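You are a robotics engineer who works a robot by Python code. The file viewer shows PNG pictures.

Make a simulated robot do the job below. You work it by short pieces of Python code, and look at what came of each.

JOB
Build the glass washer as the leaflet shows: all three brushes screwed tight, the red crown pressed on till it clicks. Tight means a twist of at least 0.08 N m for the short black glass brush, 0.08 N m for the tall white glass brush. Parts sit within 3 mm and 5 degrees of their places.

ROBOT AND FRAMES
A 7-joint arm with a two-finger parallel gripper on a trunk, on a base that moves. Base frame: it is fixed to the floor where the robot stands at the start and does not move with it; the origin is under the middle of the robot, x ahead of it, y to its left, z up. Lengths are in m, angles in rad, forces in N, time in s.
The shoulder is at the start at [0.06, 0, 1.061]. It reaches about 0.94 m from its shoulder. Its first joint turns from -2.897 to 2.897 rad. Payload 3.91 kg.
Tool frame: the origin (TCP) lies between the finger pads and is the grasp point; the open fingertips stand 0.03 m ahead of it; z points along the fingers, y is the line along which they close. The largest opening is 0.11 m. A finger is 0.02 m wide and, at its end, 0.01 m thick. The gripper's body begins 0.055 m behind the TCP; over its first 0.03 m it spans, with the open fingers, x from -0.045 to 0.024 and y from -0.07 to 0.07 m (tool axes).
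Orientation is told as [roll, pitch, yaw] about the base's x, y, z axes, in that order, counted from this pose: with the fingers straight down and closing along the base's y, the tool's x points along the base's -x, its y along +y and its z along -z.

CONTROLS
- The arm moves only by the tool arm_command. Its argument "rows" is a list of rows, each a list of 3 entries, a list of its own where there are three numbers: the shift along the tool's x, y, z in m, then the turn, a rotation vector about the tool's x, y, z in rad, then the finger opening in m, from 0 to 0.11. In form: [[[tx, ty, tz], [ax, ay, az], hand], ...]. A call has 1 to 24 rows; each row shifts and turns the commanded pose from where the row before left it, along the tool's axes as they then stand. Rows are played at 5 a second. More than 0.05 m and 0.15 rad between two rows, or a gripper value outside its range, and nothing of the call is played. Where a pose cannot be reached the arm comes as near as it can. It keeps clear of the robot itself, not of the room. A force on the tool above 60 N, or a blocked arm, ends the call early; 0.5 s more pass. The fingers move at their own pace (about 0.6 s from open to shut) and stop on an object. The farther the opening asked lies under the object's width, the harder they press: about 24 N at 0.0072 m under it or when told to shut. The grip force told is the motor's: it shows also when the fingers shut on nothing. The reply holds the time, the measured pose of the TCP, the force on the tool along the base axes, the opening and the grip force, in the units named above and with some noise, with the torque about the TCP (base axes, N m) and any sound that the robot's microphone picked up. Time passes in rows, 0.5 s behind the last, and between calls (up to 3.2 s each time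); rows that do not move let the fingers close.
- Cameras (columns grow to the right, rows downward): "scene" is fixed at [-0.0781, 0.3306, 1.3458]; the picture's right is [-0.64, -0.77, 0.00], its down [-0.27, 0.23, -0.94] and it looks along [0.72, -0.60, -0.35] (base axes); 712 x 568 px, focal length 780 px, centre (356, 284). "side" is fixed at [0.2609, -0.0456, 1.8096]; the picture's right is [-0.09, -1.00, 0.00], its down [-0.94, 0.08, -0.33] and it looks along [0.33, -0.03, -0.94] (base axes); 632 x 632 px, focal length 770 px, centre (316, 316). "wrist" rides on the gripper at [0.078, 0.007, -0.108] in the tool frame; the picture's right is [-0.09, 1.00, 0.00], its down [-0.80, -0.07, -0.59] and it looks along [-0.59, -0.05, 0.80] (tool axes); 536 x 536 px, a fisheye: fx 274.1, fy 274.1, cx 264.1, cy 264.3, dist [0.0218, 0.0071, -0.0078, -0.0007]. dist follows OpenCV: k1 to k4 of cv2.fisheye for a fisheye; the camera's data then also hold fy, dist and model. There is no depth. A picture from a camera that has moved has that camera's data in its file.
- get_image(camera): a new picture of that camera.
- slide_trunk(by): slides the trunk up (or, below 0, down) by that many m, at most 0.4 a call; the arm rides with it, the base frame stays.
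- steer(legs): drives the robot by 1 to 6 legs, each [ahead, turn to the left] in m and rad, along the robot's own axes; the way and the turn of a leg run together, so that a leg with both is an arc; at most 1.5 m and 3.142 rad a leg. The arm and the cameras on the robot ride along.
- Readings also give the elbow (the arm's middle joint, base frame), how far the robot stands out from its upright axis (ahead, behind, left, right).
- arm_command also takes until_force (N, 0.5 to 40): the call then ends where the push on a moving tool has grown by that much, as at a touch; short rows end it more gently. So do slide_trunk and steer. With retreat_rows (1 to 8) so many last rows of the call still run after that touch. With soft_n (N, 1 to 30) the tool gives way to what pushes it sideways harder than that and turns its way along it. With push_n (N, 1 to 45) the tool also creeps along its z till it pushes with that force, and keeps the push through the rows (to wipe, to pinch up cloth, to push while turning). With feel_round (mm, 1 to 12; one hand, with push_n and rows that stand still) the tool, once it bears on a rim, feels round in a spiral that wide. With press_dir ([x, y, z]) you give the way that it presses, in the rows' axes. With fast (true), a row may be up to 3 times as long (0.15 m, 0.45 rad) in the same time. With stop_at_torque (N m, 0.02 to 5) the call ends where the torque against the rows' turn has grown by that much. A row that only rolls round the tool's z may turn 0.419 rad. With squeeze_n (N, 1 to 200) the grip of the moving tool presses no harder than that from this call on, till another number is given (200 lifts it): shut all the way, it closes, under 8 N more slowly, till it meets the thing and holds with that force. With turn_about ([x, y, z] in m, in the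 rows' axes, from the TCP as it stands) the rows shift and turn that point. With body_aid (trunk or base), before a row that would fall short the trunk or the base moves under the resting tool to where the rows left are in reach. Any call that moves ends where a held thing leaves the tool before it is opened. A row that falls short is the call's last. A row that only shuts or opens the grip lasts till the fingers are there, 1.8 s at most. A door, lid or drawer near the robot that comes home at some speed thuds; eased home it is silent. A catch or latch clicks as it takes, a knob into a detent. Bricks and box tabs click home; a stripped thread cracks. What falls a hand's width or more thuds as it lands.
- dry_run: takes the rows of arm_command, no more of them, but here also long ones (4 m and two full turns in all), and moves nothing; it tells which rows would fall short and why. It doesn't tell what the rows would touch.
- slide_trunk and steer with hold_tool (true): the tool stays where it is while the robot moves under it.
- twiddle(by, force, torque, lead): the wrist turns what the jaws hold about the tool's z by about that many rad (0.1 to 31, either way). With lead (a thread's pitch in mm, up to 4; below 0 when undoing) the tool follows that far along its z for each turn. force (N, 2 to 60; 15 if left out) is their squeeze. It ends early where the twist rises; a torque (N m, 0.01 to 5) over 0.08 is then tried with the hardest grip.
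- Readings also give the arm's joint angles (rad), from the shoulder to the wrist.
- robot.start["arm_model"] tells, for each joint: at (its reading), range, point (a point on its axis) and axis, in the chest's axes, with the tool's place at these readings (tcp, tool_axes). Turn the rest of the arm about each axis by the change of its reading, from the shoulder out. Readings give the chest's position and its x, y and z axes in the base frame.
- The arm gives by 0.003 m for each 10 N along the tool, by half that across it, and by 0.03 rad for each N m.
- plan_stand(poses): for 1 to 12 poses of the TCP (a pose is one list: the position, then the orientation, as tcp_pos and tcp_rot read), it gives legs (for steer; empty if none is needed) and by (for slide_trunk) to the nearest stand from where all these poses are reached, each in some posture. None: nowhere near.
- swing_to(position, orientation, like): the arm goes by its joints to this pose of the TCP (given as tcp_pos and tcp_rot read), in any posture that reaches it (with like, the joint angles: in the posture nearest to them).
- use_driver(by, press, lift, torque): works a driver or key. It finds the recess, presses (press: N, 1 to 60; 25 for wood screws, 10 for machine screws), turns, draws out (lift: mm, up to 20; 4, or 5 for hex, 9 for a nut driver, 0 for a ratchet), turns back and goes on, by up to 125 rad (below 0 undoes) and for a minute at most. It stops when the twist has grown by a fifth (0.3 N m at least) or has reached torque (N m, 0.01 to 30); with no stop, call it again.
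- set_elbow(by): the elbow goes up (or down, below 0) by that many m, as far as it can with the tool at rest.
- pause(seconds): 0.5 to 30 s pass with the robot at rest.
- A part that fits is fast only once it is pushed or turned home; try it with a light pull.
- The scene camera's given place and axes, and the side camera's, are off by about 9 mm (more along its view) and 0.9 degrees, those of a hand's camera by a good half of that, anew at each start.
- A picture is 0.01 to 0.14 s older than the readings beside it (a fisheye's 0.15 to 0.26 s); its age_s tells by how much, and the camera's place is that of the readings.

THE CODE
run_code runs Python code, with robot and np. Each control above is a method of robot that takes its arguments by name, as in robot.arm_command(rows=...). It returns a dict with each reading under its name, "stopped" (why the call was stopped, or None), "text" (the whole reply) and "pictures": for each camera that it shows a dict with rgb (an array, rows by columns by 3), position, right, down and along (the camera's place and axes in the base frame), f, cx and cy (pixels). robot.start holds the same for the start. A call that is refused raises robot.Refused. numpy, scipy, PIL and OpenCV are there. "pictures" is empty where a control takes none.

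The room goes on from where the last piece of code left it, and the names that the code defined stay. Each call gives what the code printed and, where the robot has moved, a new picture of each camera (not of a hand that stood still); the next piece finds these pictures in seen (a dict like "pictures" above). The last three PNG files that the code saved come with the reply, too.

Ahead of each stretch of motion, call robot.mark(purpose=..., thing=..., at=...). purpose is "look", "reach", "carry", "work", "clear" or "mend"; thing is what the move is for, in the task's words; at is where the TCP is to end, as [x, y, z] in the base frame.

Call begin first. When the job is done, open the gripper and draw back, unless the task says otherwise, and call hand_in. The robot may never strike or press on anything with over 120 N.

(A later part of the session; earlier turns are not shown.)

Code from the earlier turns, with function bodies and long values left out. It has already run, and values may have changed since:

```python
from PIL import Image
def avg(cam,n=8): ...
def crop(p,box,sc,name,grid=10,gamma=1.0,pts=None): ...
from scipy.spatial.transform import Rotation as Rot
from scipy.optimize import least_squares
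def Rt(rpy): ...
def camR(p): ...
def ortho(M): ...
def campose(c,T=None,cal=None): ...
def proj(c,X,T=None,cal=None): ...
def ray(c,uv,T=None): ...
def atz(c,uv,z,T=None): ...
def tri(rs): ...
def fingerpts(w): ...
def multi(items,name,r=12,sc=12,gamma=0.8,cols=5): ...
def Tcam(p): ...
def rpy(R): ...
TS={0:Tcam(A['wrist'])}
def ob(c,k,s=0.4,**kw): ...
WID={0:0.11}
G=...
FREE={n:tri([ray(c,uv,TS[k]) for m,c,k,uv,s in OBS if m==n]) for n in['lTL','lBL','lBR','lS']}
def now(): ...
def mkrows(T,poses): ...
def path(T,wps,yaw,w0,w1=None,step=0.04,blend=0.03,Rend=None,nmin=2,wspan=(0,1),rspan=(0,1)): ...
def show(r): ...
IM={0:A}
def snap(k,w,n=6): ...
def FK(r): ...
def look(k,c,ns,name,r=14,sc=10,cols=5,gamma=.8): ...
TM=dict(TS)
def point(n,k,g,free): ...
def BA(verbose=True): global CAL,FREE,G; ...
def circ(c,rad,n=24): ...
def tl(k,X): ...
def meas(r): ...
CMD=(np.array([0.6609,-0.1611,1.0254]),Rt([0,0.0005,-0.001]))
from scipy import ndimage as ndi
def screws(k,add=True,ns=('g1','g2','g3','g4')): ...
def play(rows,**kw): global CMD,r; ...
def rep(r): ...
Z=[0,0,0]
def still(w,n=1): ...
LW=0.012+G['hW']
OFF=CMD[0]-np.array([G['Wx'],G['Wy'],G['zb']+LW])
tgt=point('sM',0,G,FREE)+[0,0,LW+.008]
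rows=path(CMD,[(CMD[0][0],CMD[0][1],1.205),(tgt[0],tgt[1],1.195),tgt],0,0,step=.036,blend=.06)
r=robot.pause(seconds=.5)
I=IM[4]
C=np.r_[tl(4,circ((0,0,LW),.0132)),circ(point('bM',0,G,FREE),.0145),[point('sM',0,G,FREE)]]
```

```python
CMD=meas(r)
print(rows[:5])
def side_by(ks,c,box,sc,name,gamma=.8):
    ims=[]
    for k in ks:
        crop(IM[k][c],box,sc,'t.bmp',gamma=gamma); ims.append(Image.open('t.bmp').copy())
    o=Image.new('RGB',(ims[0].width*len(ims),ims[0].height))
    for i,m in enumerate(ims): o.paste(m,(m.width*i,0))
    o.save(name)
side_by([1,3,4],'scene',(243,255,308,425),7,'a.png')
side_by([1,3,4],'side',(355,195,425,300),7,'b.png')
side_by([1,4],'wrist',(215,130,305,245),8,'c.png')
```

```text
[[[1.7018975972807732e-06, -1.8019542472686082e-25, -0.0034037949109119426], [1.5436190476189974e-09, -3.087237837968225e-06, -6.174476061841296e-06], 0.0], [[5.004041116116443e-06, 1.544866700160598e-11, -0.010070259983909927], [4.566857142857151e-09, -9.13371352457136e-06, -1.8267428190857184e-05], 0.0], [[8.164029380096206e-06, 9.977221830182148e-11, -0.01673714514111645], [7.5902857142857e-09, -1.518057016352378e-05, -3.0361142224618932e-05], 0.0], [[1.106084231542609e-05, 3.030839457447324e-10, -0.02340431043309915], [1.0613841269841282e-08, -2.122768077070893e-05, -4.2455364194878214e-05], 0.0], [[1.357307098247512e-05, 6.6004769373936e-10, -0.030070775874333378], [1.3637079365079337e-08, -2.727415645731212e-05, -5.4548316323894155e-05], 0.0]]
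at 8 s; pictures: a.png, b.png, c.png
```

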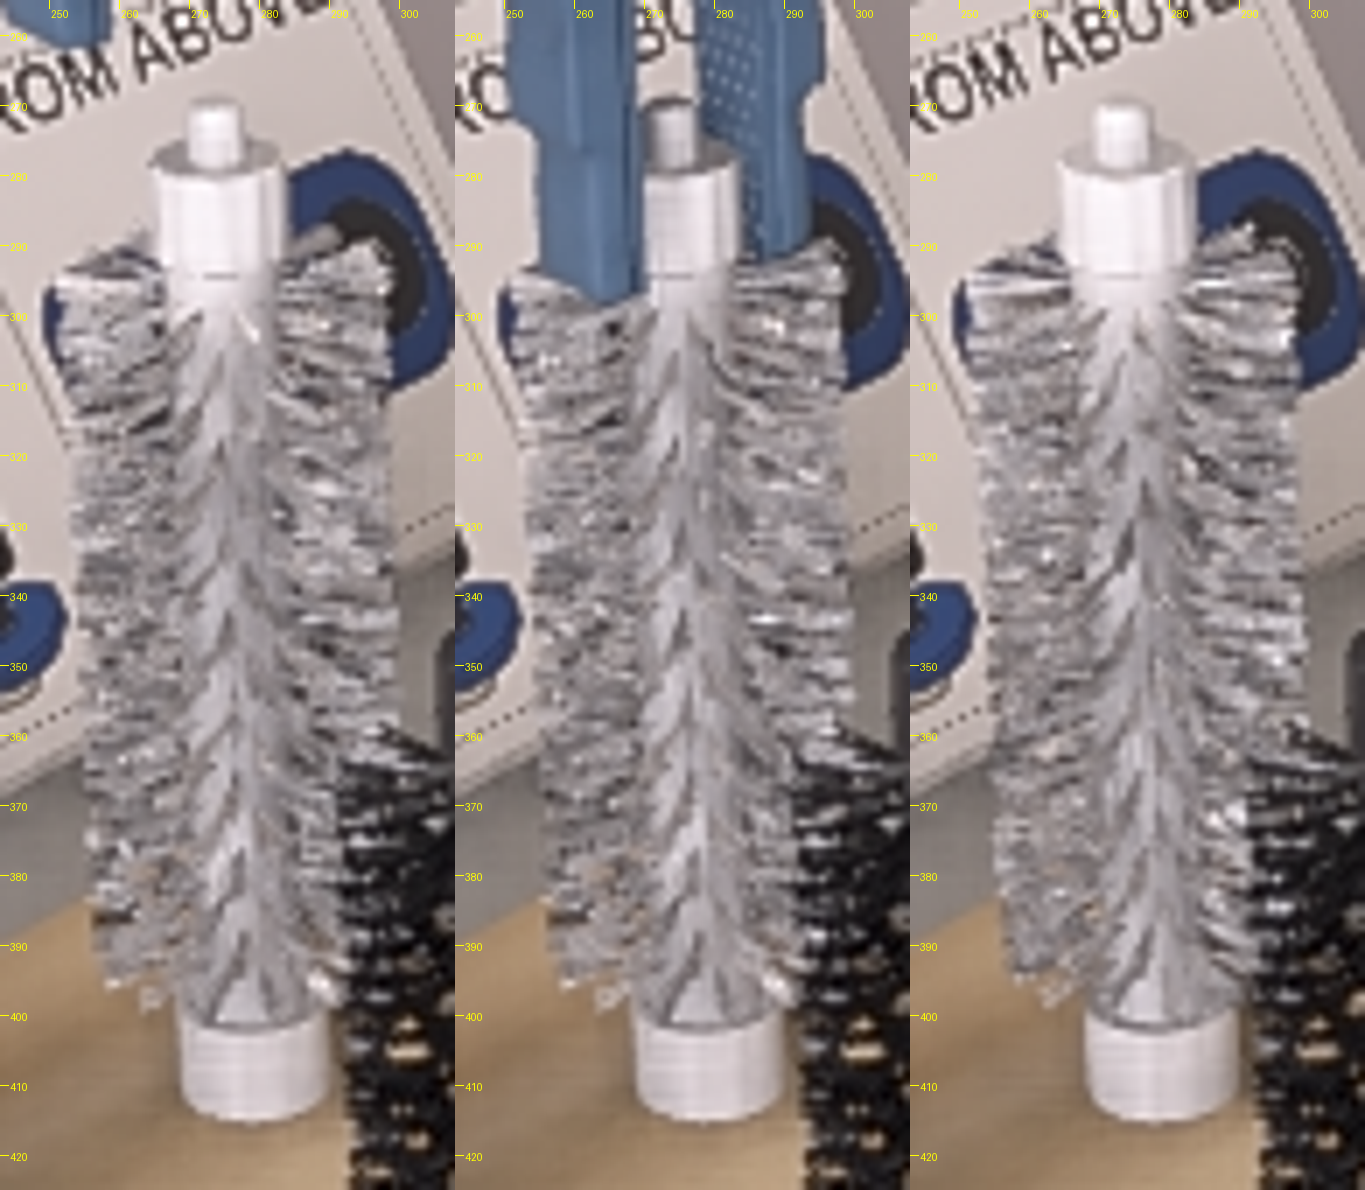

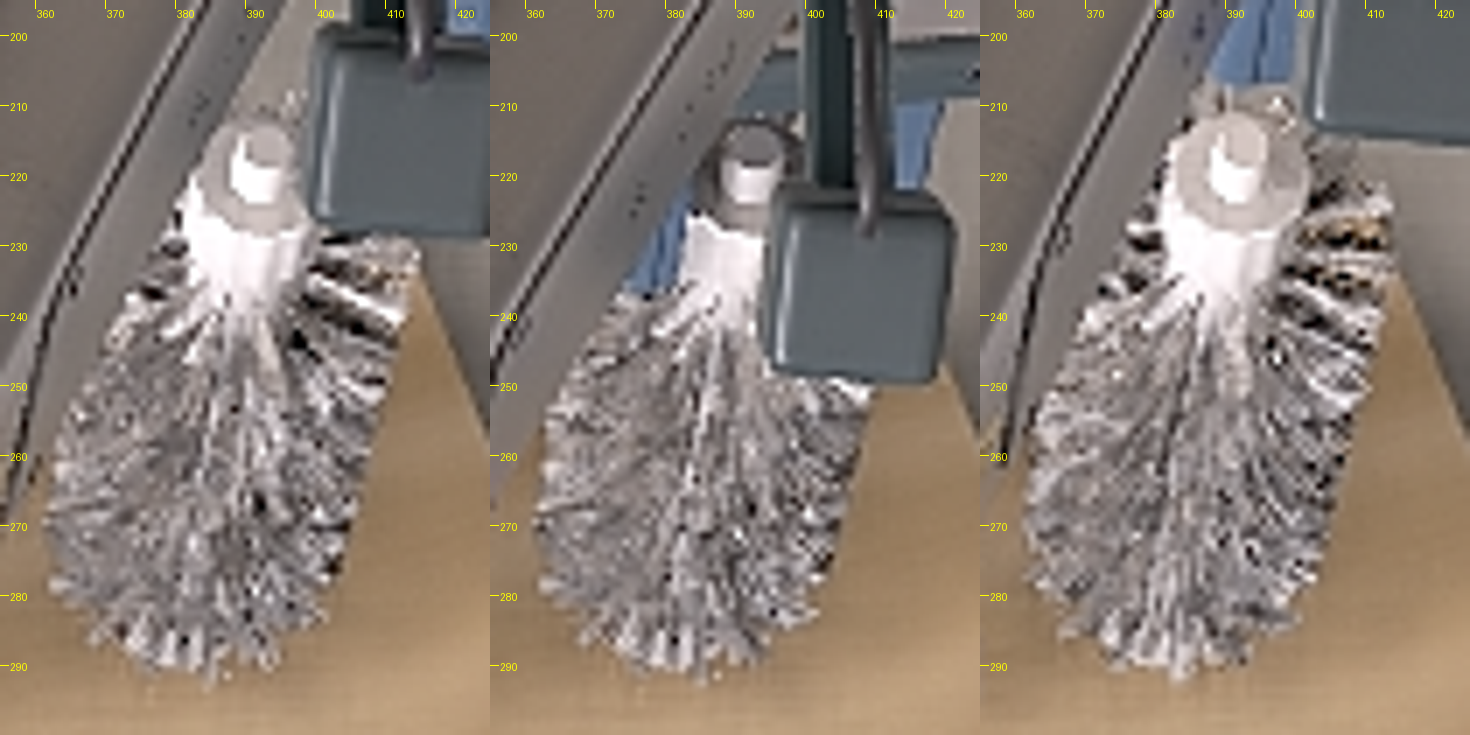

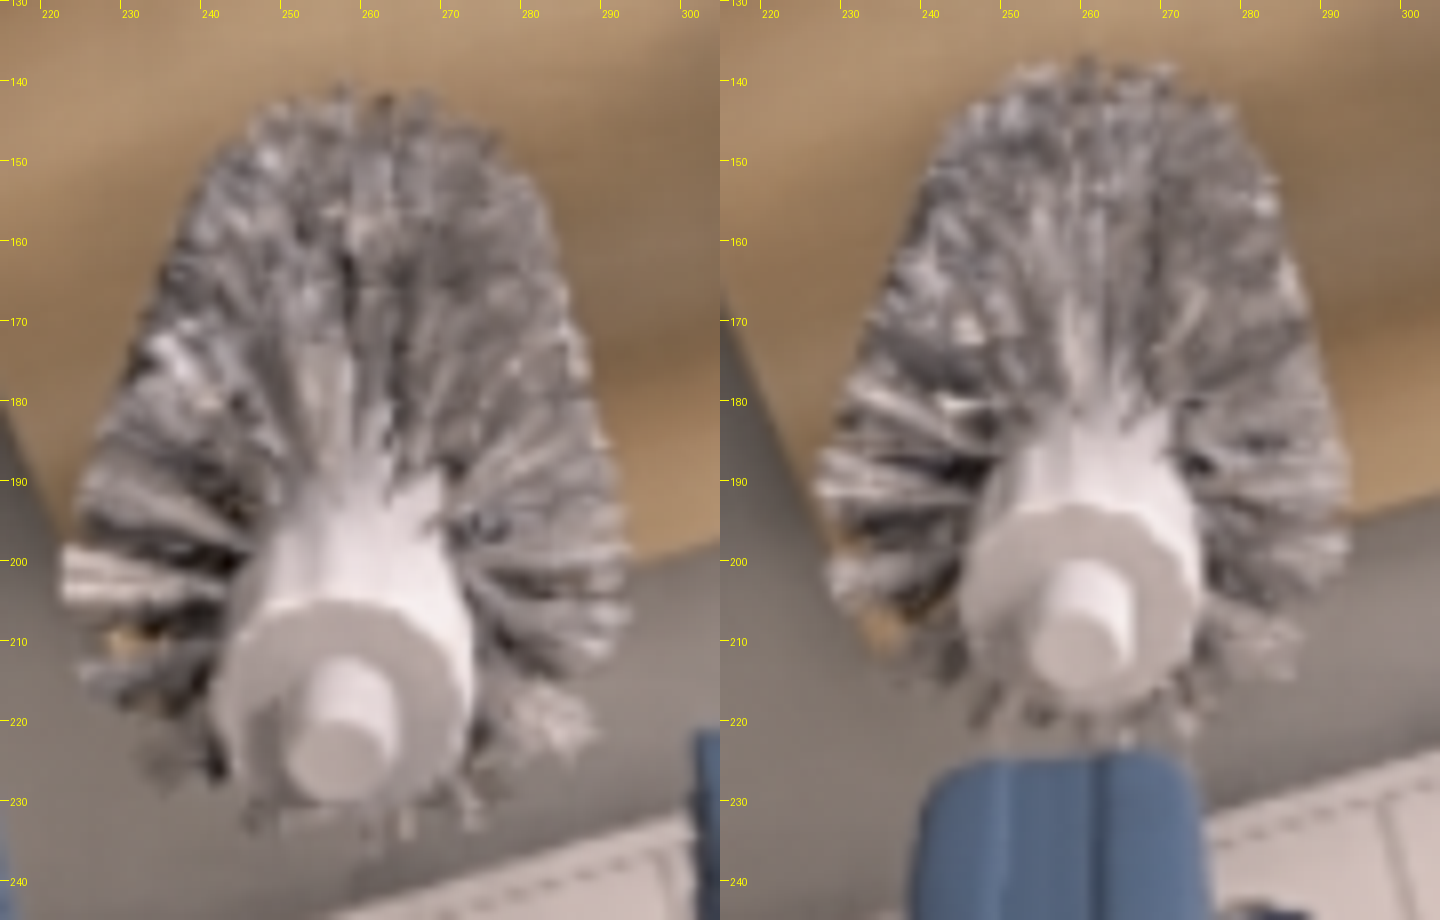

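```python
G.update(W2x=G['Wx'],W2y=G['Wy'])
def pk(k,c,s,sc,r_,cols,order,**kw):
    # picks in a look() mosaic -> observations
    w=2*r_*sc
    for n,(x,y) in kw.items():
        i=int(y//w)*cols+int(x//w); uv=proj(c,point(order[i],k,G,FREE),TS[k])
        ob(c,k,s,**{n:(int(round(uv[0]))-r_+(x%w)/sc,int(round(uv[1]))-r_+(y%w)/sc)})
pk(4,'wrist',.45,7,25,4,['B1t','B2t','Ct','sR','sL','NR','FL','lBL'],B1t=(185,190),B2t=(534,186),Ct=(882,182),sR=(1233,184),bR=(1198,185),sL=(185,535),NR=(533,537),FL=(881,540),lBL=(1229,533))
ob('wrist',4,.45,W2t=(260.0,206.25),W2p=(259.8,211.3))
ob('scene',0,.4,W2p=(273.3,270.8),W2t=(273.6,277.4)); ob('side',0,.4,W2p=(392.3,215.5),W2t=(391.8,219.8))
screws(4)
BA()
print('world offset',point('W2t',4,G,FREE)-TS[4][0],rpy(TS[4][1]),CMD[0])
```

```text
g1 [245.7 167.2] [0.9 1.3] 6.6
g2 [261.6 164.1] [0.75 0.9 ] 6.2
g3 [298.8 157.8] [0.75 0.8 ] 5.3
g4 [313.5 155.2] [0.9  0.65] 4.1
zb=0.8301(1.1) hs=0.0375(0.6) hboss=0.0236(0.6) hB=0.1430(0.6) hW=0.1832(0.7) hWp=0.1926(0.7) hC=0.0164(2.3) Mx=0.5241(0.8) My=0.0987(0.8) ang=-1.3399(2.8) sp=0.0657(0.2) B1x=0.6359(0.6) B1y=-0.0538(0.5) B2x=0.5424(0.5) B2y=-0.1320(0.5) Wx=0.6614(0.6) Wy=-0.1601(0.4) Cx=0.5280(0.7) Cy=-0.2228(0.8) NRx=0.4793(0.8) NRy=-0.2740(0.7) NLx=0.3695(1.1) NLy=0.1908(1.3) FLx=0.6405(1.1) FLy=0.2546(1.3) fw=0.0096(0.2) fz=0.0300(0.7) gx=0.0227(0.4) gz=-0.0628(0.8) gy1=0.0457(0.2) gy2=0.0251(0.1) W2x=0.6620(0.6) W2y=-0.1597(0.5)
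{'scene': array([-0.0009, -0.003 ,  0.003 , -0.0103,  0.0064,  0.003 ]), 'side': array([ 0.0013, -0.0024,  0.0053,  0.008 , -0.0115, -0.0027]), 'wrist': array([ 0.0043, -0.003 , -0.0071,  0.0012, -0.0047,  0.0026])}
{0: array([ 0.0006,  0.0003, -0.0001,  0.    , -0.0008, -0.    ]), 1: array([ 0.0003,  0.0005,  0.0007,  0.001 ,  0.0001, -0.0003]), 2: array([-0.0002, -0.0005,  0.    , -0.0007, -0.0005,  0.0005]), 4: array([-0.0009, -0.0003, -0.0007, -0.0022,  0.0013,  0.0001])}
rms 0.6678056280596348
fmm wrist 0 [ 0.5032 -1.3157]
Wt wrist 1 [-0.2594  0.8203]
B2t wrist 1 [-0.0404 -0.8367]
fpp scene 1 [ 0.898 -1.503]
world offset [ 0.0023 -0.0004 -0.0835] [-0.0019  0.0019 -0.0016] [ 0.6606 -0.159   1.0974]
at 8 s; pictures: none, as the robot has not moved
```

```python
CMD=(CMD[0],Rt([-.001,.0005,-.0016]))
tgt=CMD[0]+[.0019,-.0004,-.0735]
robot.mark(purpose='mend',thing='tall white glass brush',at=[float(x) for x in tgt])
play(path(CMD,[tgt],0,.04,.04,step=.013))
snap(5,r['width'])
C=tl(5,np.r_[circ((0,0,.010),.011),circ((0,0,.010-.0095),.0038,12)])
crop(IM[5]['wrist'],(200,180,320,290),8,'a.png',gamma=0.9,pts=proj('wrist',C,TS[5]))
side_by([4,5],'scene',(243,255,308,425),6,'b.png')
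```

```text
t: 9.5 | tcp_pos: [0.6627, -0.1599, 1.0235] | tcp_rot: [0.002, 0.001, -0.002] | contact_force: [-0.8, 0.3, -0.8] | moment: [-0.04, 0.03, -0.03] | width: 0.0398 | gripper_force: 0.0 | joint angles: [-0.096, 0.82, -0.665, 1.199, 0.49, 1.278, -0.546] | joints allow a turn about the tool's z of: [3.84, -2.967]
   stopped None CMD [ 0.6625 -0.1594  1.0239] [-0.  0. -0.] meas [ 0.6629 -0.1595  1.0236] [ 0.0004  0.0001 -0.0013] FK [ 0.6612 -0.1591  1.0241]
frame 5 [ 0.6631 -0.1591  1.0238] [-0.0001 -0.0006  0.    ]
at 10 s; pictures: scene, wrist, side, a.png, b.png
```

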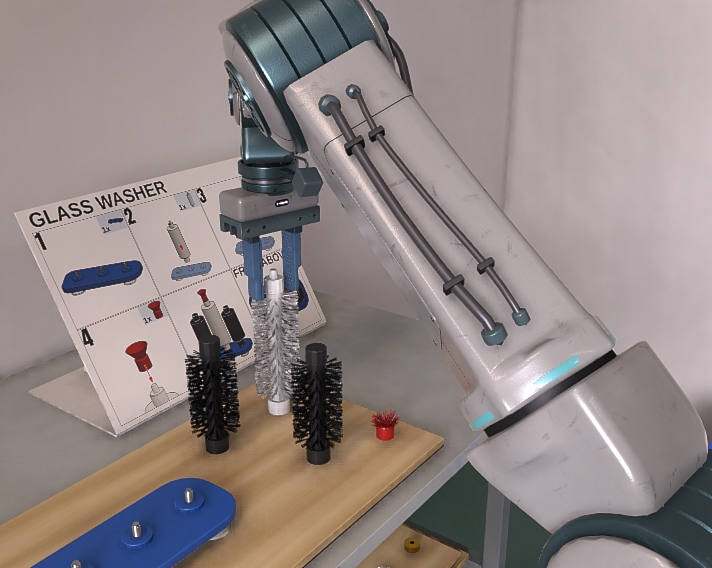

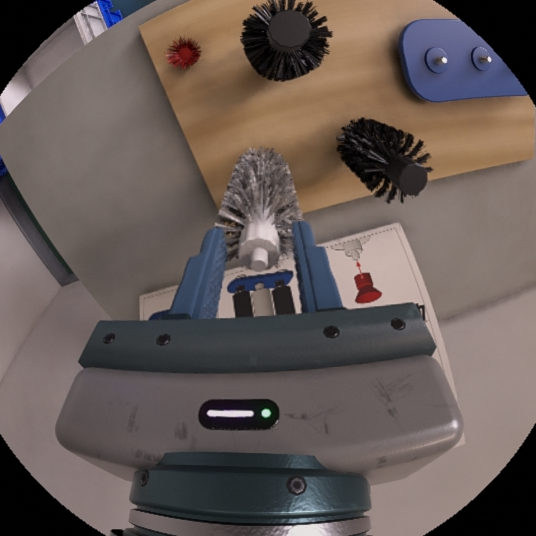

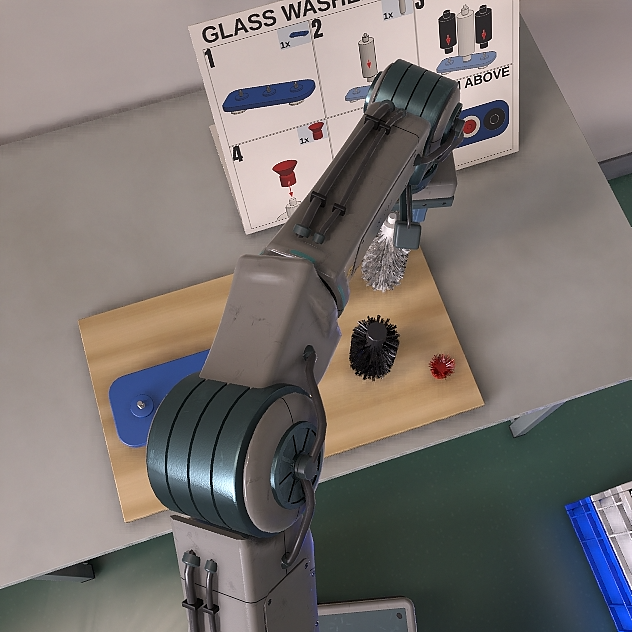

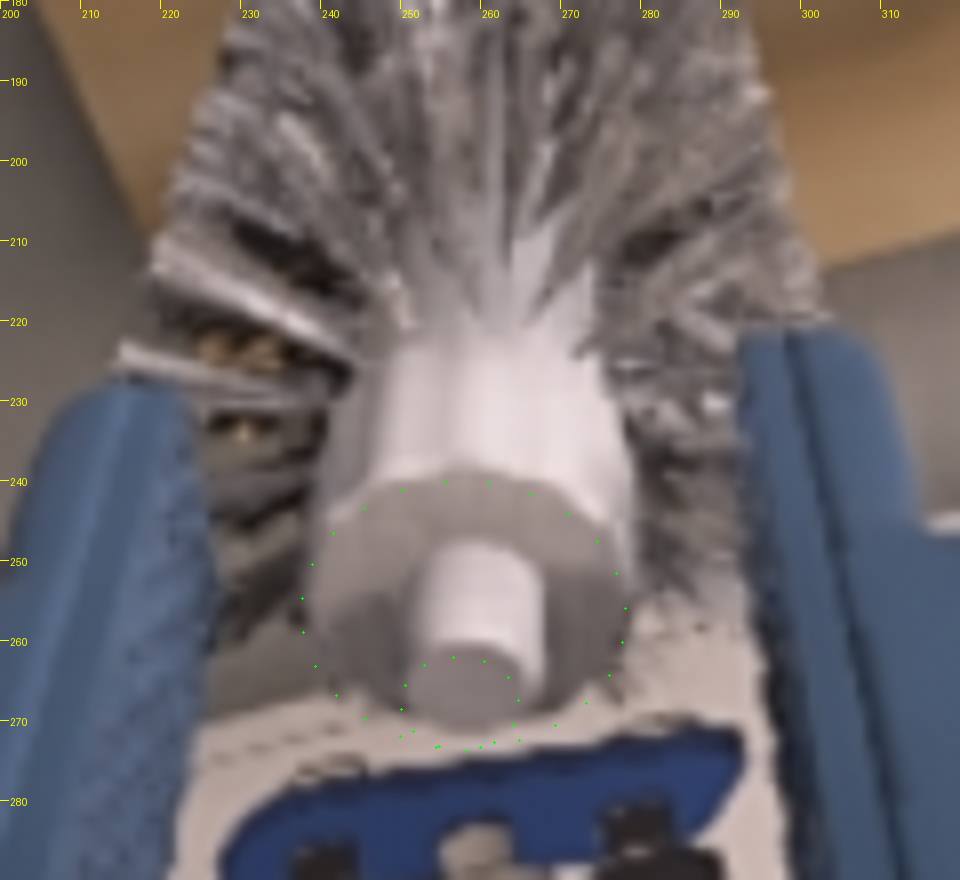

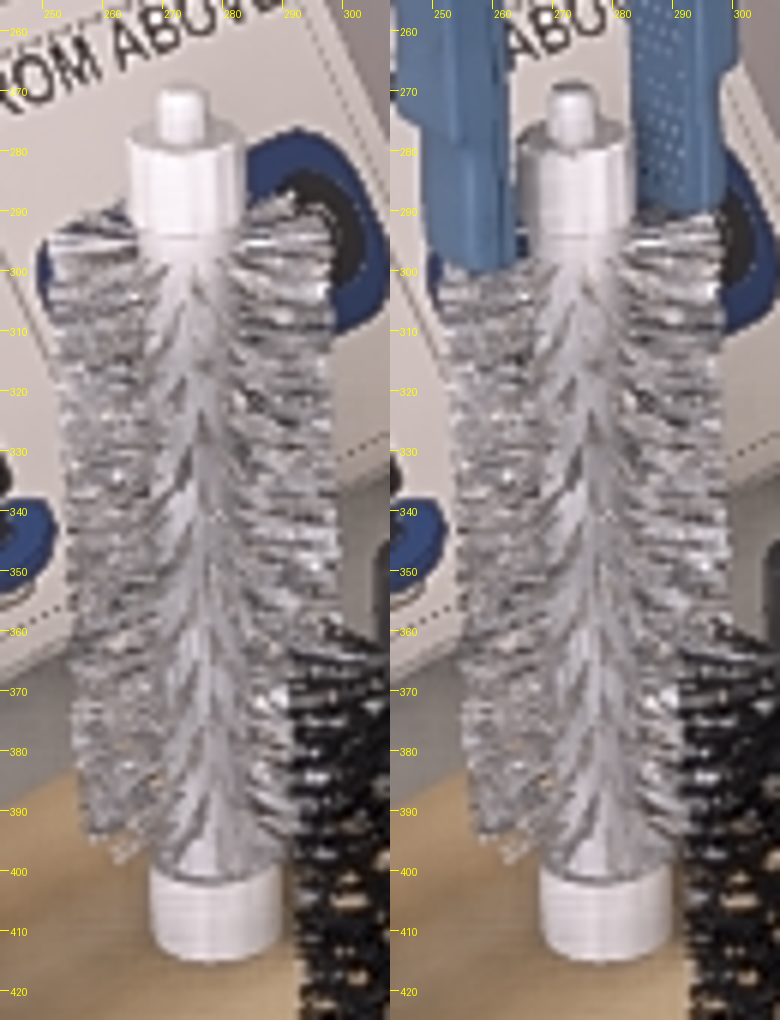

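```python
play(mkrows(CMD,[(CMD[0]+[-.0008,.0003,0],CMD[1],.032)])+still(0,5))
snap(6,r['width'])
if 0.017<r['width']<0.025:
    play([[[0,0,-d],Z,0] for d in(.001,.002,.003,.003)])
    snap(7,r['width'])
    side_by([5,6,7],'scene',(243,255,308,425),6,'b.png')
    side_by([6,7],'wrist',(215,190,305,285),8,'a.png')
```

```text
t: 11.3 | tcp_pos: [0.6616, -0.16, 1.023] | tcp_rot: [0.002, 0.001, -0.002] | contact_force: [0.0, 0.3, -0.4] | mean force: [0.08, 0.06, -0.1] | moment: [-0.03, -0.03, 0.01] | width: 0.0233 | gripper_force: 24.3 | joint angles: [-0.096, 0.819, -0.665, 1.206, 0.49, 1.274, -0.548] | joints allow a turn about the tool's z of: [3.84, -2.967]
   stopped None CMD [ 0.6617 -0.1591  1.0239] [-0.  0. -0.] meas [ 0.6614 -0.1597  1.0229] [ 0.0003  0.0009 -0.0018] FK [ 0.6597 -0.16    1.0226]
frame 6 [ 0.6612 -0.1593  1.0228] [-0.0009  0.0004 -0.0002]
t: 12.5 | tcp_pos: [0.6617, -0.1601, 1.0322] | tcp_rot: [0.002, 0.001, -0.002] | contact_force: [0.8, 0.3, -0.7] | moment: [0.02, 0.01, 0.0] | width: 0.0233 | gripper_force: 23.9 | joint angles: [-0.093, 0.813, -0.667, 1.185, 0.485, 1.297, -0.543] | joints allow a turn about the tool's z of: [3.84, -2.793]
   stopped None CMD [ 0.6617 -0.1591  1.0329] [-0.  0. -0.] meas [ 0.6622 -0.1603  1.0323] [ 0.0002  0.0009 -0.0016] FK [ 0.661  -0.1601  1.0328]
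frame 7 [ 0.6627 -0.1605  1.0324] [-0.0008  0.0014 -0.0012]
at 12 s; pictures: scene, wrist, side, b.png, a.png
```

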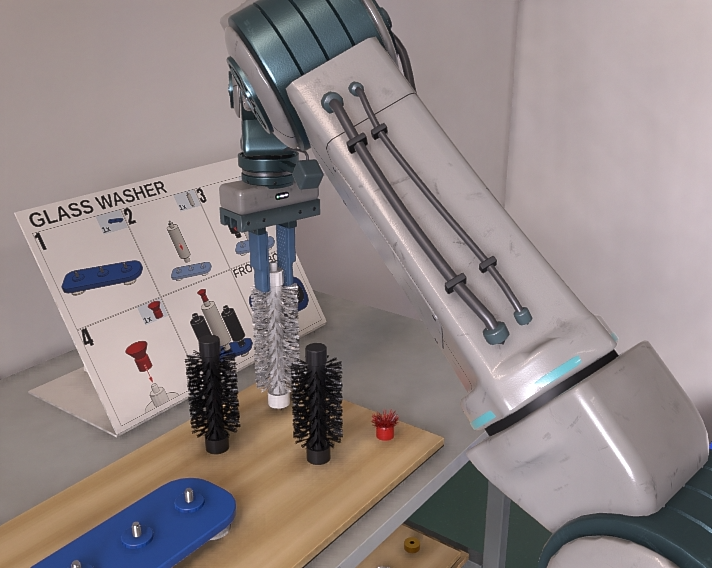

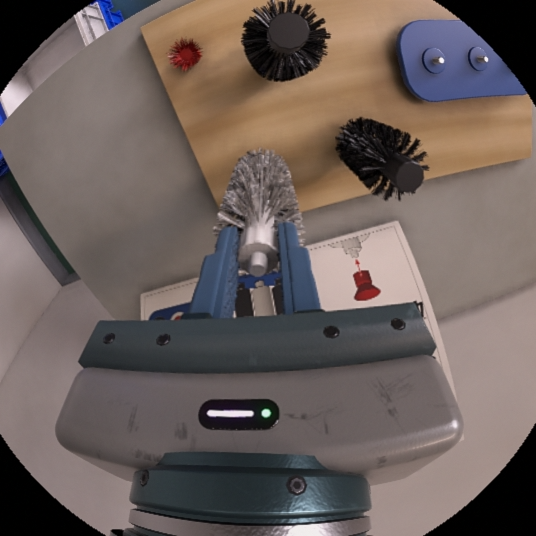

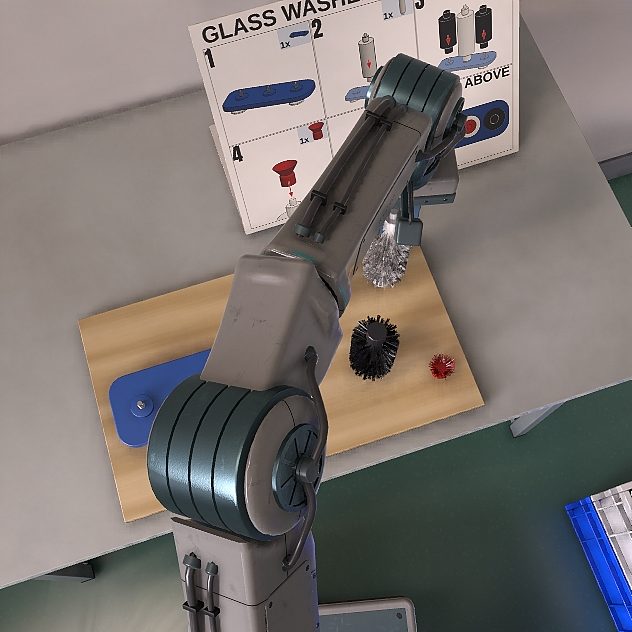

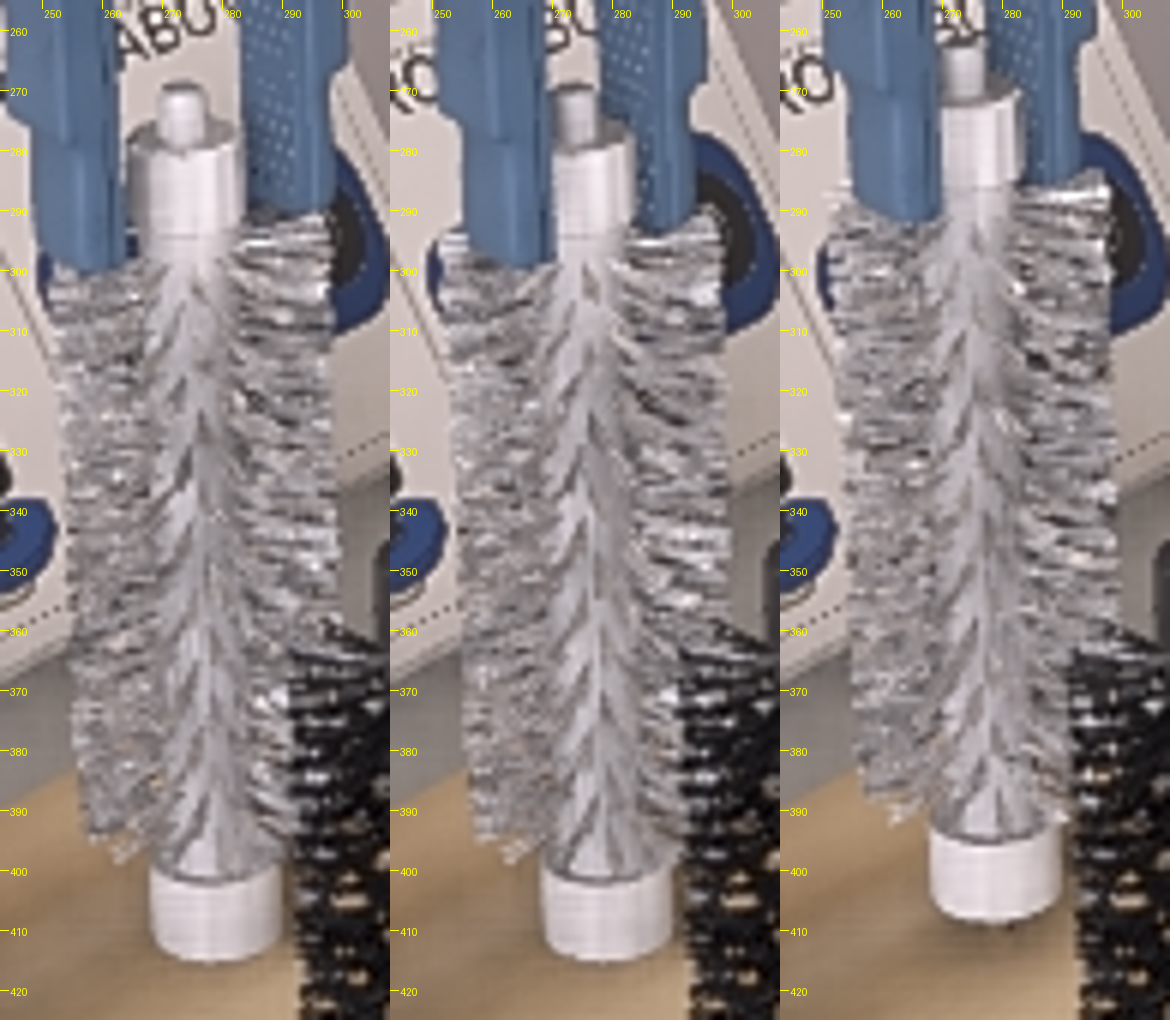

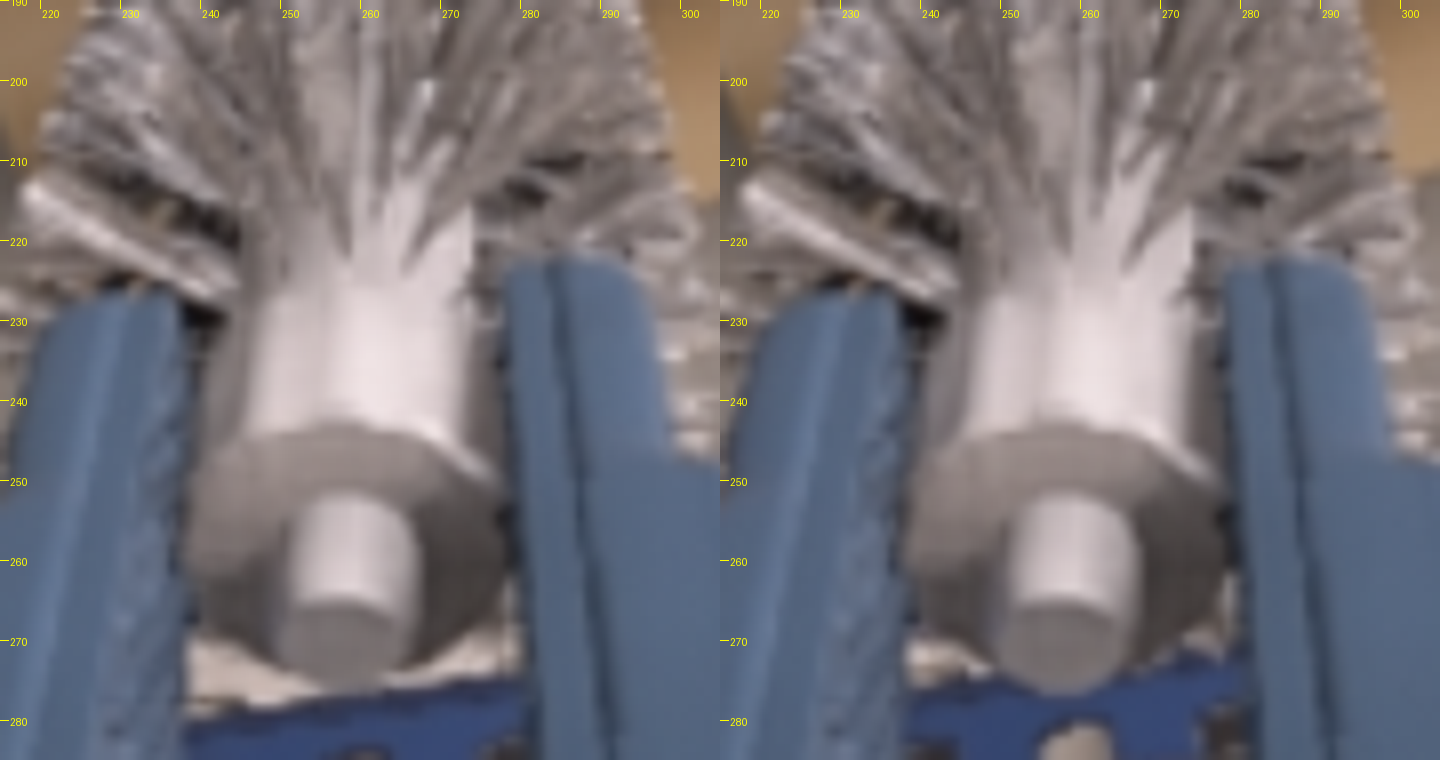

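```python
LW=1.0232-G['zb']
tgt=point('sM',0,G,FREE)+[0,0,LW+.008]
rows=path(CMD,[(CMD[0][0],CMD[0][1],1.06),(.737,-.07,1.08),(.70,.03,1.09),(tgt[0],tgt[1],1.10),tgt],0,0,step=.028,blend=.05); print(len(rows))
def trace(rows):
    p,R=CMD; o=[]
    for t,a,w in rows: p=p+R@np.array(t); R=R@Rot.from_rotvec(a).as_matrix(); o.append(p)
    return np.array(o)
tr=trace(rows); dB=np.hypot(tr[:,0]-G['B1x'],tr[:,1]-G['B1y']); print(np.c_[tr,dB])
d=robot.dry_run(rows=rows)['text']; print(d)
if dB.min()>.078 and d.startswith('every') and len(rows)<=24:
    robot.mark(purpose='carry',thing='tall white glass brush',at=[float(x) for x in tgt-[0,0,.01]])
    play(rows)
    r=robot.pause(seconds=.5); rep(r)
    snap(8,r['width']); TS[8]=meas(r)
    I=IM[8]
    C=np.r_[tl(8,circ((0,0,LW),.0132)),circ(point('bM',0,G,FREE),.0145),[point('sM',0,G,FREE)]]
    crop(I['scene'],(90,470,190,560),10,'a.png',gamma=0.9,pts=proj('scene',C))
    O8=['B1t','B2t','Ct','sR','sL','NL','FL','lBL']
    look(8,'wrist',O8,'b.png',r=25,sc=7,cols=4)
```

```text
21
[[ 0.6617 -0.1591  1.0356  0.1084]
 [ 0.6619 -0.159   1.0436  0.1083]
 [ 0.6666 -0.1533  1.0542  0.1041]
 [ 0.6773 -0.1407  1.0624  0.0962]
 [ 0.6923 -0.123   1.0681  0.0892]
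 [ 0.7096 -0.1021  1.0728  0.0881]
 [ 0.7222 -0.0779  1.0774  0.0895]
 [ 0.7256 -0.0508  1.0815  0.0898]
 [ 0.7199 -0.024   1.0846  0.0892]
 [ 0.7089  0.0013  1.0872  0.0915]
 [ 0.6922  0.0233  1.0895  0.0955]
 [ 0.6703  0.0401  1.0915  0.1   ]
 [ 0.6451  0.0515  1.0931  0.1057]
 [ 0.6193  0.0615  1.0946  0.1166]
 [ 0.5935  0.0716  1.0961  0.1325]
 [ 0.5678  0.0817  1.0975  0.1517]
 [ 0.5458  0.0903  1.0965  0.17  ]
 [ 0.5298  0.0965  1.0903  0.1841]
 [ 0.5242  0.0987  1.0791  0.1891]
 [ 0.5241  0.0987  1.0712  0.1892]
 [ 0.5241  0.0987  1.0687  0.1892]]
every row is in reach
t: 17.1 | tcp_pos: [0.524, 0.1011, 1.0682] | tcp_rot: [0.002, 0.0, -0.002] | contact_force: [0.7, -0.5, -0.8] | moment: [-0.05, 0.0, -0.01] | width: 0.0233 | gripper_force: 24.0 | joint angles: [-0.806, 0.393, -0.754, 1.77, 0.298, 1.098, -0.047] | joints allow a turn about the tool's z of: [3.665, -3.142]
   stopped None CMD [0.5241 0.0987 1.0687] [-0.  0. -0.] meas [0.5241 0.1014 1.0682] [ 0.0002  0.0001 -0.0008] FK [0.5235 0.1007 1.0682]
t: 17.6 | tcp_pos: [0.5246, 0.099, 1.0691] | tcp_rot: [0.002, 0.0, -0.002] | contact_force: [-0.6, 0.0, -1.2] | mean force: [-0.1, -0.15, -0.62] | moment: [0.03, 0.04, 0.02] | width: 0.0233 | gripper_force: 24.2 | joint angles: [-0.805, 0.391, -0.754, 1.773, 0.297, 1.096, -0.047]
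   stopped None CMD [0.5241 0.0987 1.0687] [-0.  0. -0.] meas [0.5242 0.0994 1.0687] [ 0.0011  0.0001 -0.0017] FK [0.523  0.0996 1.0681]
frame 8 [0.5237 0.0998 1.0682] [ 0.0021 -0.0005 -0.0009]
B1t [138.4 305.4] box 113 280
B2t [ 52.4 244.5] box 27 219
Ct [ 56.8 199.4] box 32 174
sR [209.4 181.3] box 184 156
sL [315.7 146.9] box 291 122
NL [327.6  30.7] box 303 6
FL [371.8 226.5] box 347 201
lBL [230.6 290.5] box 206 266
at 18 s; pictures: scene, wrist, side, a.png, b.png
```

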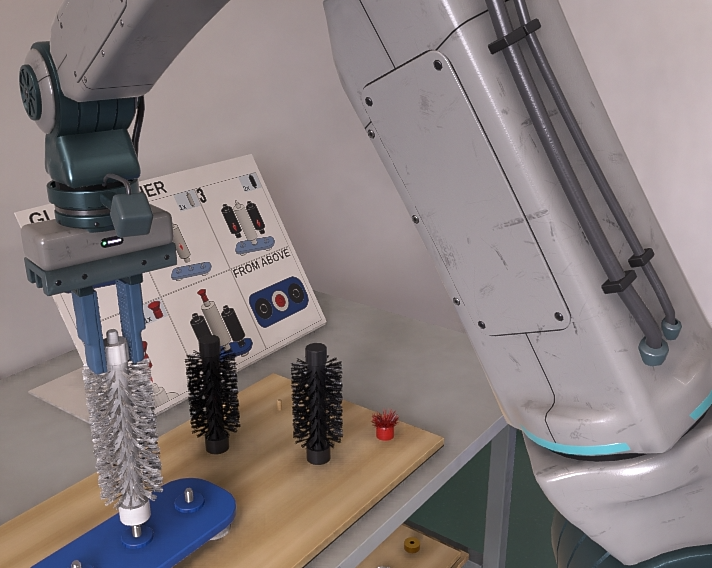

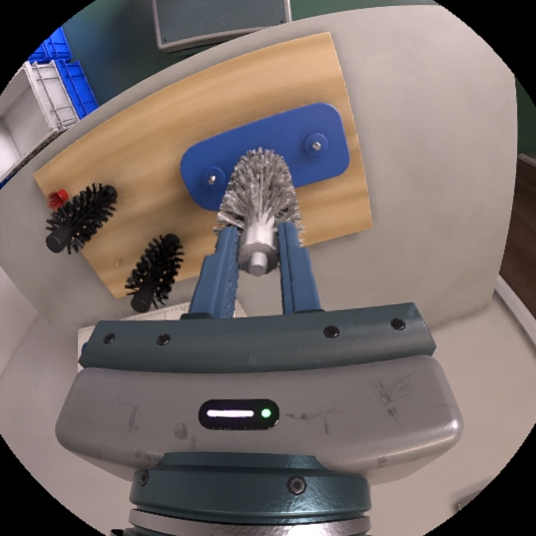

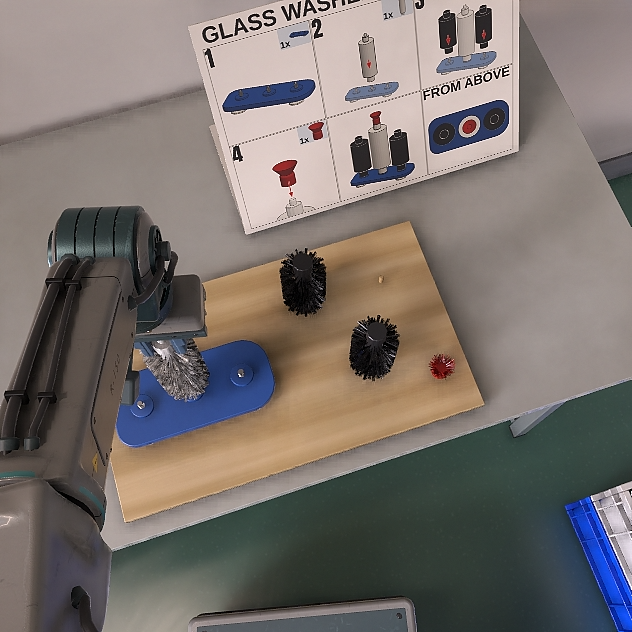

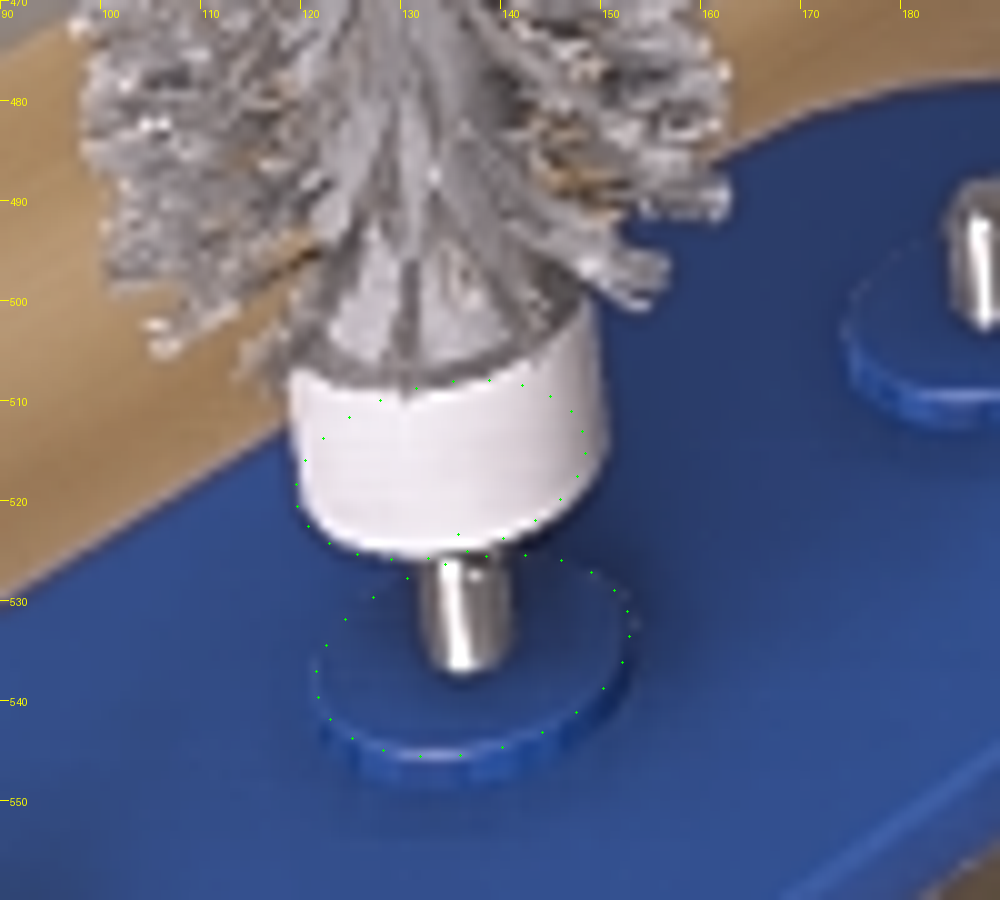

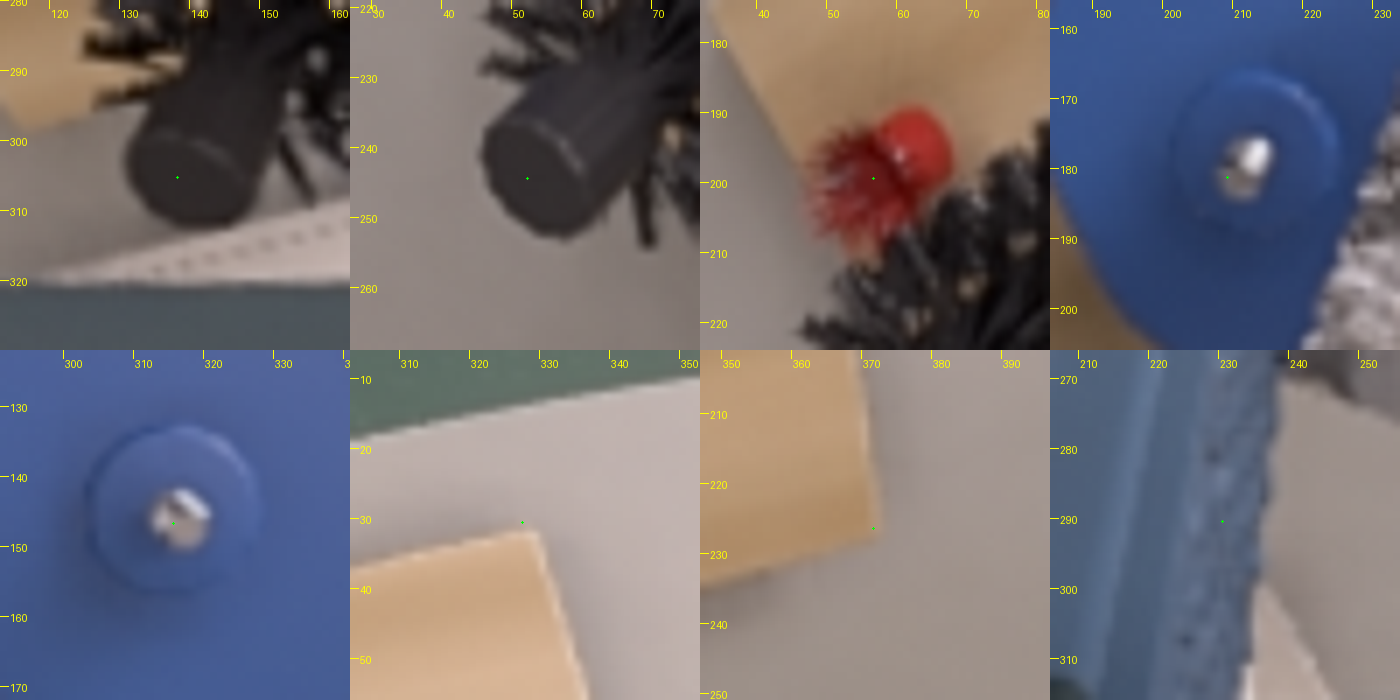

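```python
pk(8,'wrist',.45,7,25,4,O8,B1t=(188,184),B2t=(532,180),sR=(1240,181),bR=(1254,155),sL=(185,530),bL=(175,511),NL=(539,530),FL=(880,541))
screws(8)
BA()
print('stud in tool',TS[8][1].T@(point('sM',8,G,FREE)-TS[8][0]),'world',point('sM',8,G,FREE)-TS[8][0],rpy(TS[8][1]))
# fit the outline of an upright cylinder's lower end in the scene picture
def outline(c,rad,h,cam='scene',T=None):
    p,R=campose(cam,T); v=p[:2]-c[:2]; a0=np.arctan2(v[1],v[0]); da=np.arccos(rad/np.linalg.norm(v))
    def P(a,z): return np.c_[c[0]+rad*np.cos(a),c[1]+rad*np.sin(a),c[2]+z]
    zz=np.linspace(h,0.001,12)
    X=np.r_[P(np.full(12,a0-da),zz),P(np.linspace(a0-da,a0+da,40),np.zeros(40)),P(np.full(12,a0+da),zz[::-1])]
    uv=proj(cam,X,T); t=np.gradient(uv,axis=0); t/=np.linalg.norm(t,axis=1)[:,None]
    return uv,np.c_[t[:,1],-t[:,0]]
def edges(img,uv,n,w=2.5):
    d=np.arange(-w,w+.01,.1); U=uv[:,0,None]+n[:,0,None]*d; V=uv[:,1,None]+n[:,1,None]*d
    g=sum(np.gradient(ndi.map_coordinates(ndi.gaussian_filter(img[:,:,i],.6),[V-.5,U-.5],order=3),axis=1)**2 for i in range(3))
    return uv+n*d[np.argmax(g,1)][:,None]
def fithub(k,c0,rad=.0135,h=.012,w=2.5):
    x=np.array([c0[0],c0[1],rad])
    for it in range(3):
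        uv,n=outline(np.array([x[0],x[1],c0[2]]),x[2],h); e=edges(IM[k]['scene']['rgb'],uv,n,w if it==0 else 1.5)
        o=least_squares(lambda x:((outline(np.array([x[0],x[1],c0[2]]),x[2],h)[0]-e)*n).sum(1),x,x_scale=.001,loss='soft_l1',f_scale=.3); x=o.x
    return x,np.sqrt(np.mean(o.fun**2))
for n in['Wb','B1b','B2b']:
    c=point(n,0,G,FREE); x,e=fithub(0,c); print(n,x[:2]-c[:2],x[2],e)
c=point('Cb',0,G,FREE); x,e=fithub(0,c,.0108); print('C',x[:2]-c[:2],x[2],e)
screws(6,False)
c=tl(8,(0,0,LW)); x,e=fithub(8,c); print('hub',x,e,'axis',c,'stud',point('sM',8,G,FREE))
crop(IM[8]['scene'],(255,385,305,425),12,'a.png')
```

```text
g1 [ 59.2 283. ] [2.1  1.45] 9.7
g2 [ 84.8 276.8] [1.45 1.3 ] 10.1
g3 [144.4 262.7] [1.5 1. ] 9.2
g4 [167.3 257.4] [1.5 1. ] 8.5
zb=0.8298(1.1) hs=0.0377(0.5) hboss=0.0237(0.5) hB=0.1433(0.5) hW=0.1834(0.6) hWp=0.1929(0.6) hC=0.0167(2.3) Mx=0.5245(0.6) My=0.0996(0.6) ang=-1.3414(2.4) sp=0.0658(0.2) B1x=0.6363(0.5) B1y=-0.0534(0.5) B2x=0.5425(0.5) B2y=-0.1316(0.4) Wx=0.6617(0.6) Wy=-0.1599(0.4) Cx=0.5280(0.7) Cy=-0.2224(0.7) NRx=0.4791(0.7) NRy=-0.2737(0.6) NLx=0.3701(0.9) NLy=0.1923(0.9) FLx=0.6417(1.0) FLy=0.2554(1.0) fw=0.0096(0.2) fz=0.0301(0.7) gx=0.0227(0.3) gz=-0.0629(0.8) gy1=0.0458(0.2) gy2=0.0252(0.1) W2x=0.6623(0.6) W2y=-0.1596(0.4)
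{'scene': array([-0.0014, -0.0041,  0.0016, -0.0115,  0.0067,  0.0038]), 'side': array([ 0.0005, -0.0023,  0.004 ,  0.0083, -0.0112, -0.0011]), 'wrist': array([ 0.0044, -0.003 , -0.0072,  0.0015, -0.0055,  0.0033])}
{0: array([ 0.0004,  0.0004,  0.0002,  0.0008, -0.0008,  0.    ]), 1: array([ 0.0005,  0.0007,  0.0009,  0.0015, -0.0002, -0.0008]), 2: array([ 0.    , -0.0003,  0.0001, -0.0002, -0.0007,  0.0001]), 4: array([-0.0008, -0.0001, -0.0005, -0.0017,  0.001 , -0.0004]), 8: array([-0.0003, -0.0006, -0.0006, -0.0019,  0.0007,  0.0008])}
rms 0.6758586579673181
fmm wrist 0 [ 0.6139 -1.2873]
Wt wrist 1 [-0.2431  0.8351]
B2t wrist 1 [-0.0672 -0.875 ]
fpp scene 1 [ 0.9528 -1.568 ]
stud in tool [-0.0008  0.001   0.2006] world [ 0.0006  0.0008 -0.2006] [-0.0008  0.0008 -0.0009]
Wb [ 0.0012 -0.0009] 0.013470088459059922 0.22460775585722634
B1b [ 0.002  -0.0007] 0.013713582977971215 0.12308375233876427
B2b [ 0.001 -0.001] 0.01361025042847512 0.09678416225541188
C [ 0.0012 -0.0013] 0.010831909621676366 0.08703189582279365
g1 [249.5 231.9] [ 0.7  -0.45] 6.8
g2 [264.6 228.1] [ 0.4  -0.65] 6.9
g3 [300.8 220. ] [ 0.6 -0.4] 5.0
g4 [314.8 216.6] [ 0.55 -0.6 ] 5.3
hub [0.5257 0.0985 0.014 ] 0.14303645980410037 axis [0.5237 0.0986 0.8749] stud [0.5245 0.0996 0.8674]
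at 18 s; pictures: a.png
```

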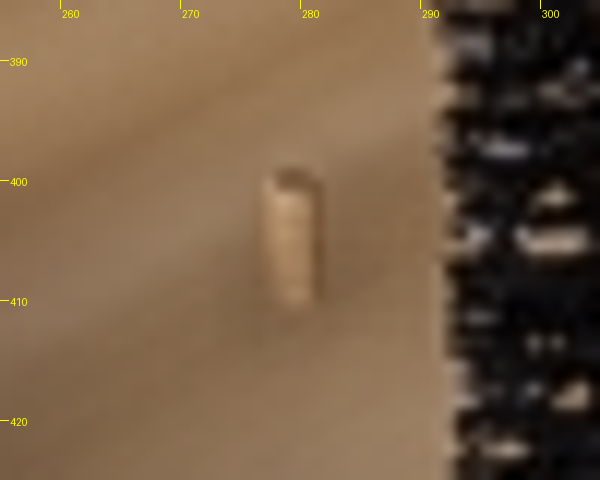

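```python
p0=CMD[0]+[.0004,.0006,0]
play(mkrows(CMD,[(p0-[0,0,d],CMD[1],0) for d in [.003,.006,.008,.0095,.011,.0125,.014,.0155,.017,.0185,.02]]),until_force=2.5)
CMD=meas(r)
snap(9,r['width']); TS[9]=meas(r)
print('bottom below stud top',point('sM',9,G,FREE)[2]-(TS[9][0][2]-LW))
side_by([8,9],'scene',(100,480,175,555),9,'a.png')
side_by([8,9],'wrist',(215,190,305,285),8,'b.png')
```

```text
t: 19.9 | tcp_pos: [0.5239, 0.102, 1.0528] | tcp_rot: [0.0, 0.001, -0.002] | contact_force: [-2.6, 0.7, 0.1] | moment: [0.03, 0.1, -0.03] | width: 0.0233 | gripper_force: 23.8 | joint angles: [-0.819, 0.419, -0.771, 1.794, 0.328, 1.063, -0.072] | joints allow a turn about the tool's z of: [3.665, -3.142] | stopped in row 9: the force on the tool changed by as much as was asked; the commanded pose now lies on the row's line, as far along as the tool got
   stopped stopped in row 9: the force on the tool changed by as much as was asked; the commanded pose now lies on the row's line, as far along as the tool got CMD [0.5245 0.0993 1.0487] [-0.  0. -0.] meas [0.5241 0.1013 1.0535] [-0.0016  0.0005 -0.0006] FK [0.523  0.1017 1.0528]
frame 9 [0.5243 0.1006 1.0541] [-0.0024  0.0002 -0.0007]
bottom below stud top 0.0070672465567525045
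at 20 s; pictures: scene, wrist, side, a.png, b.png
```

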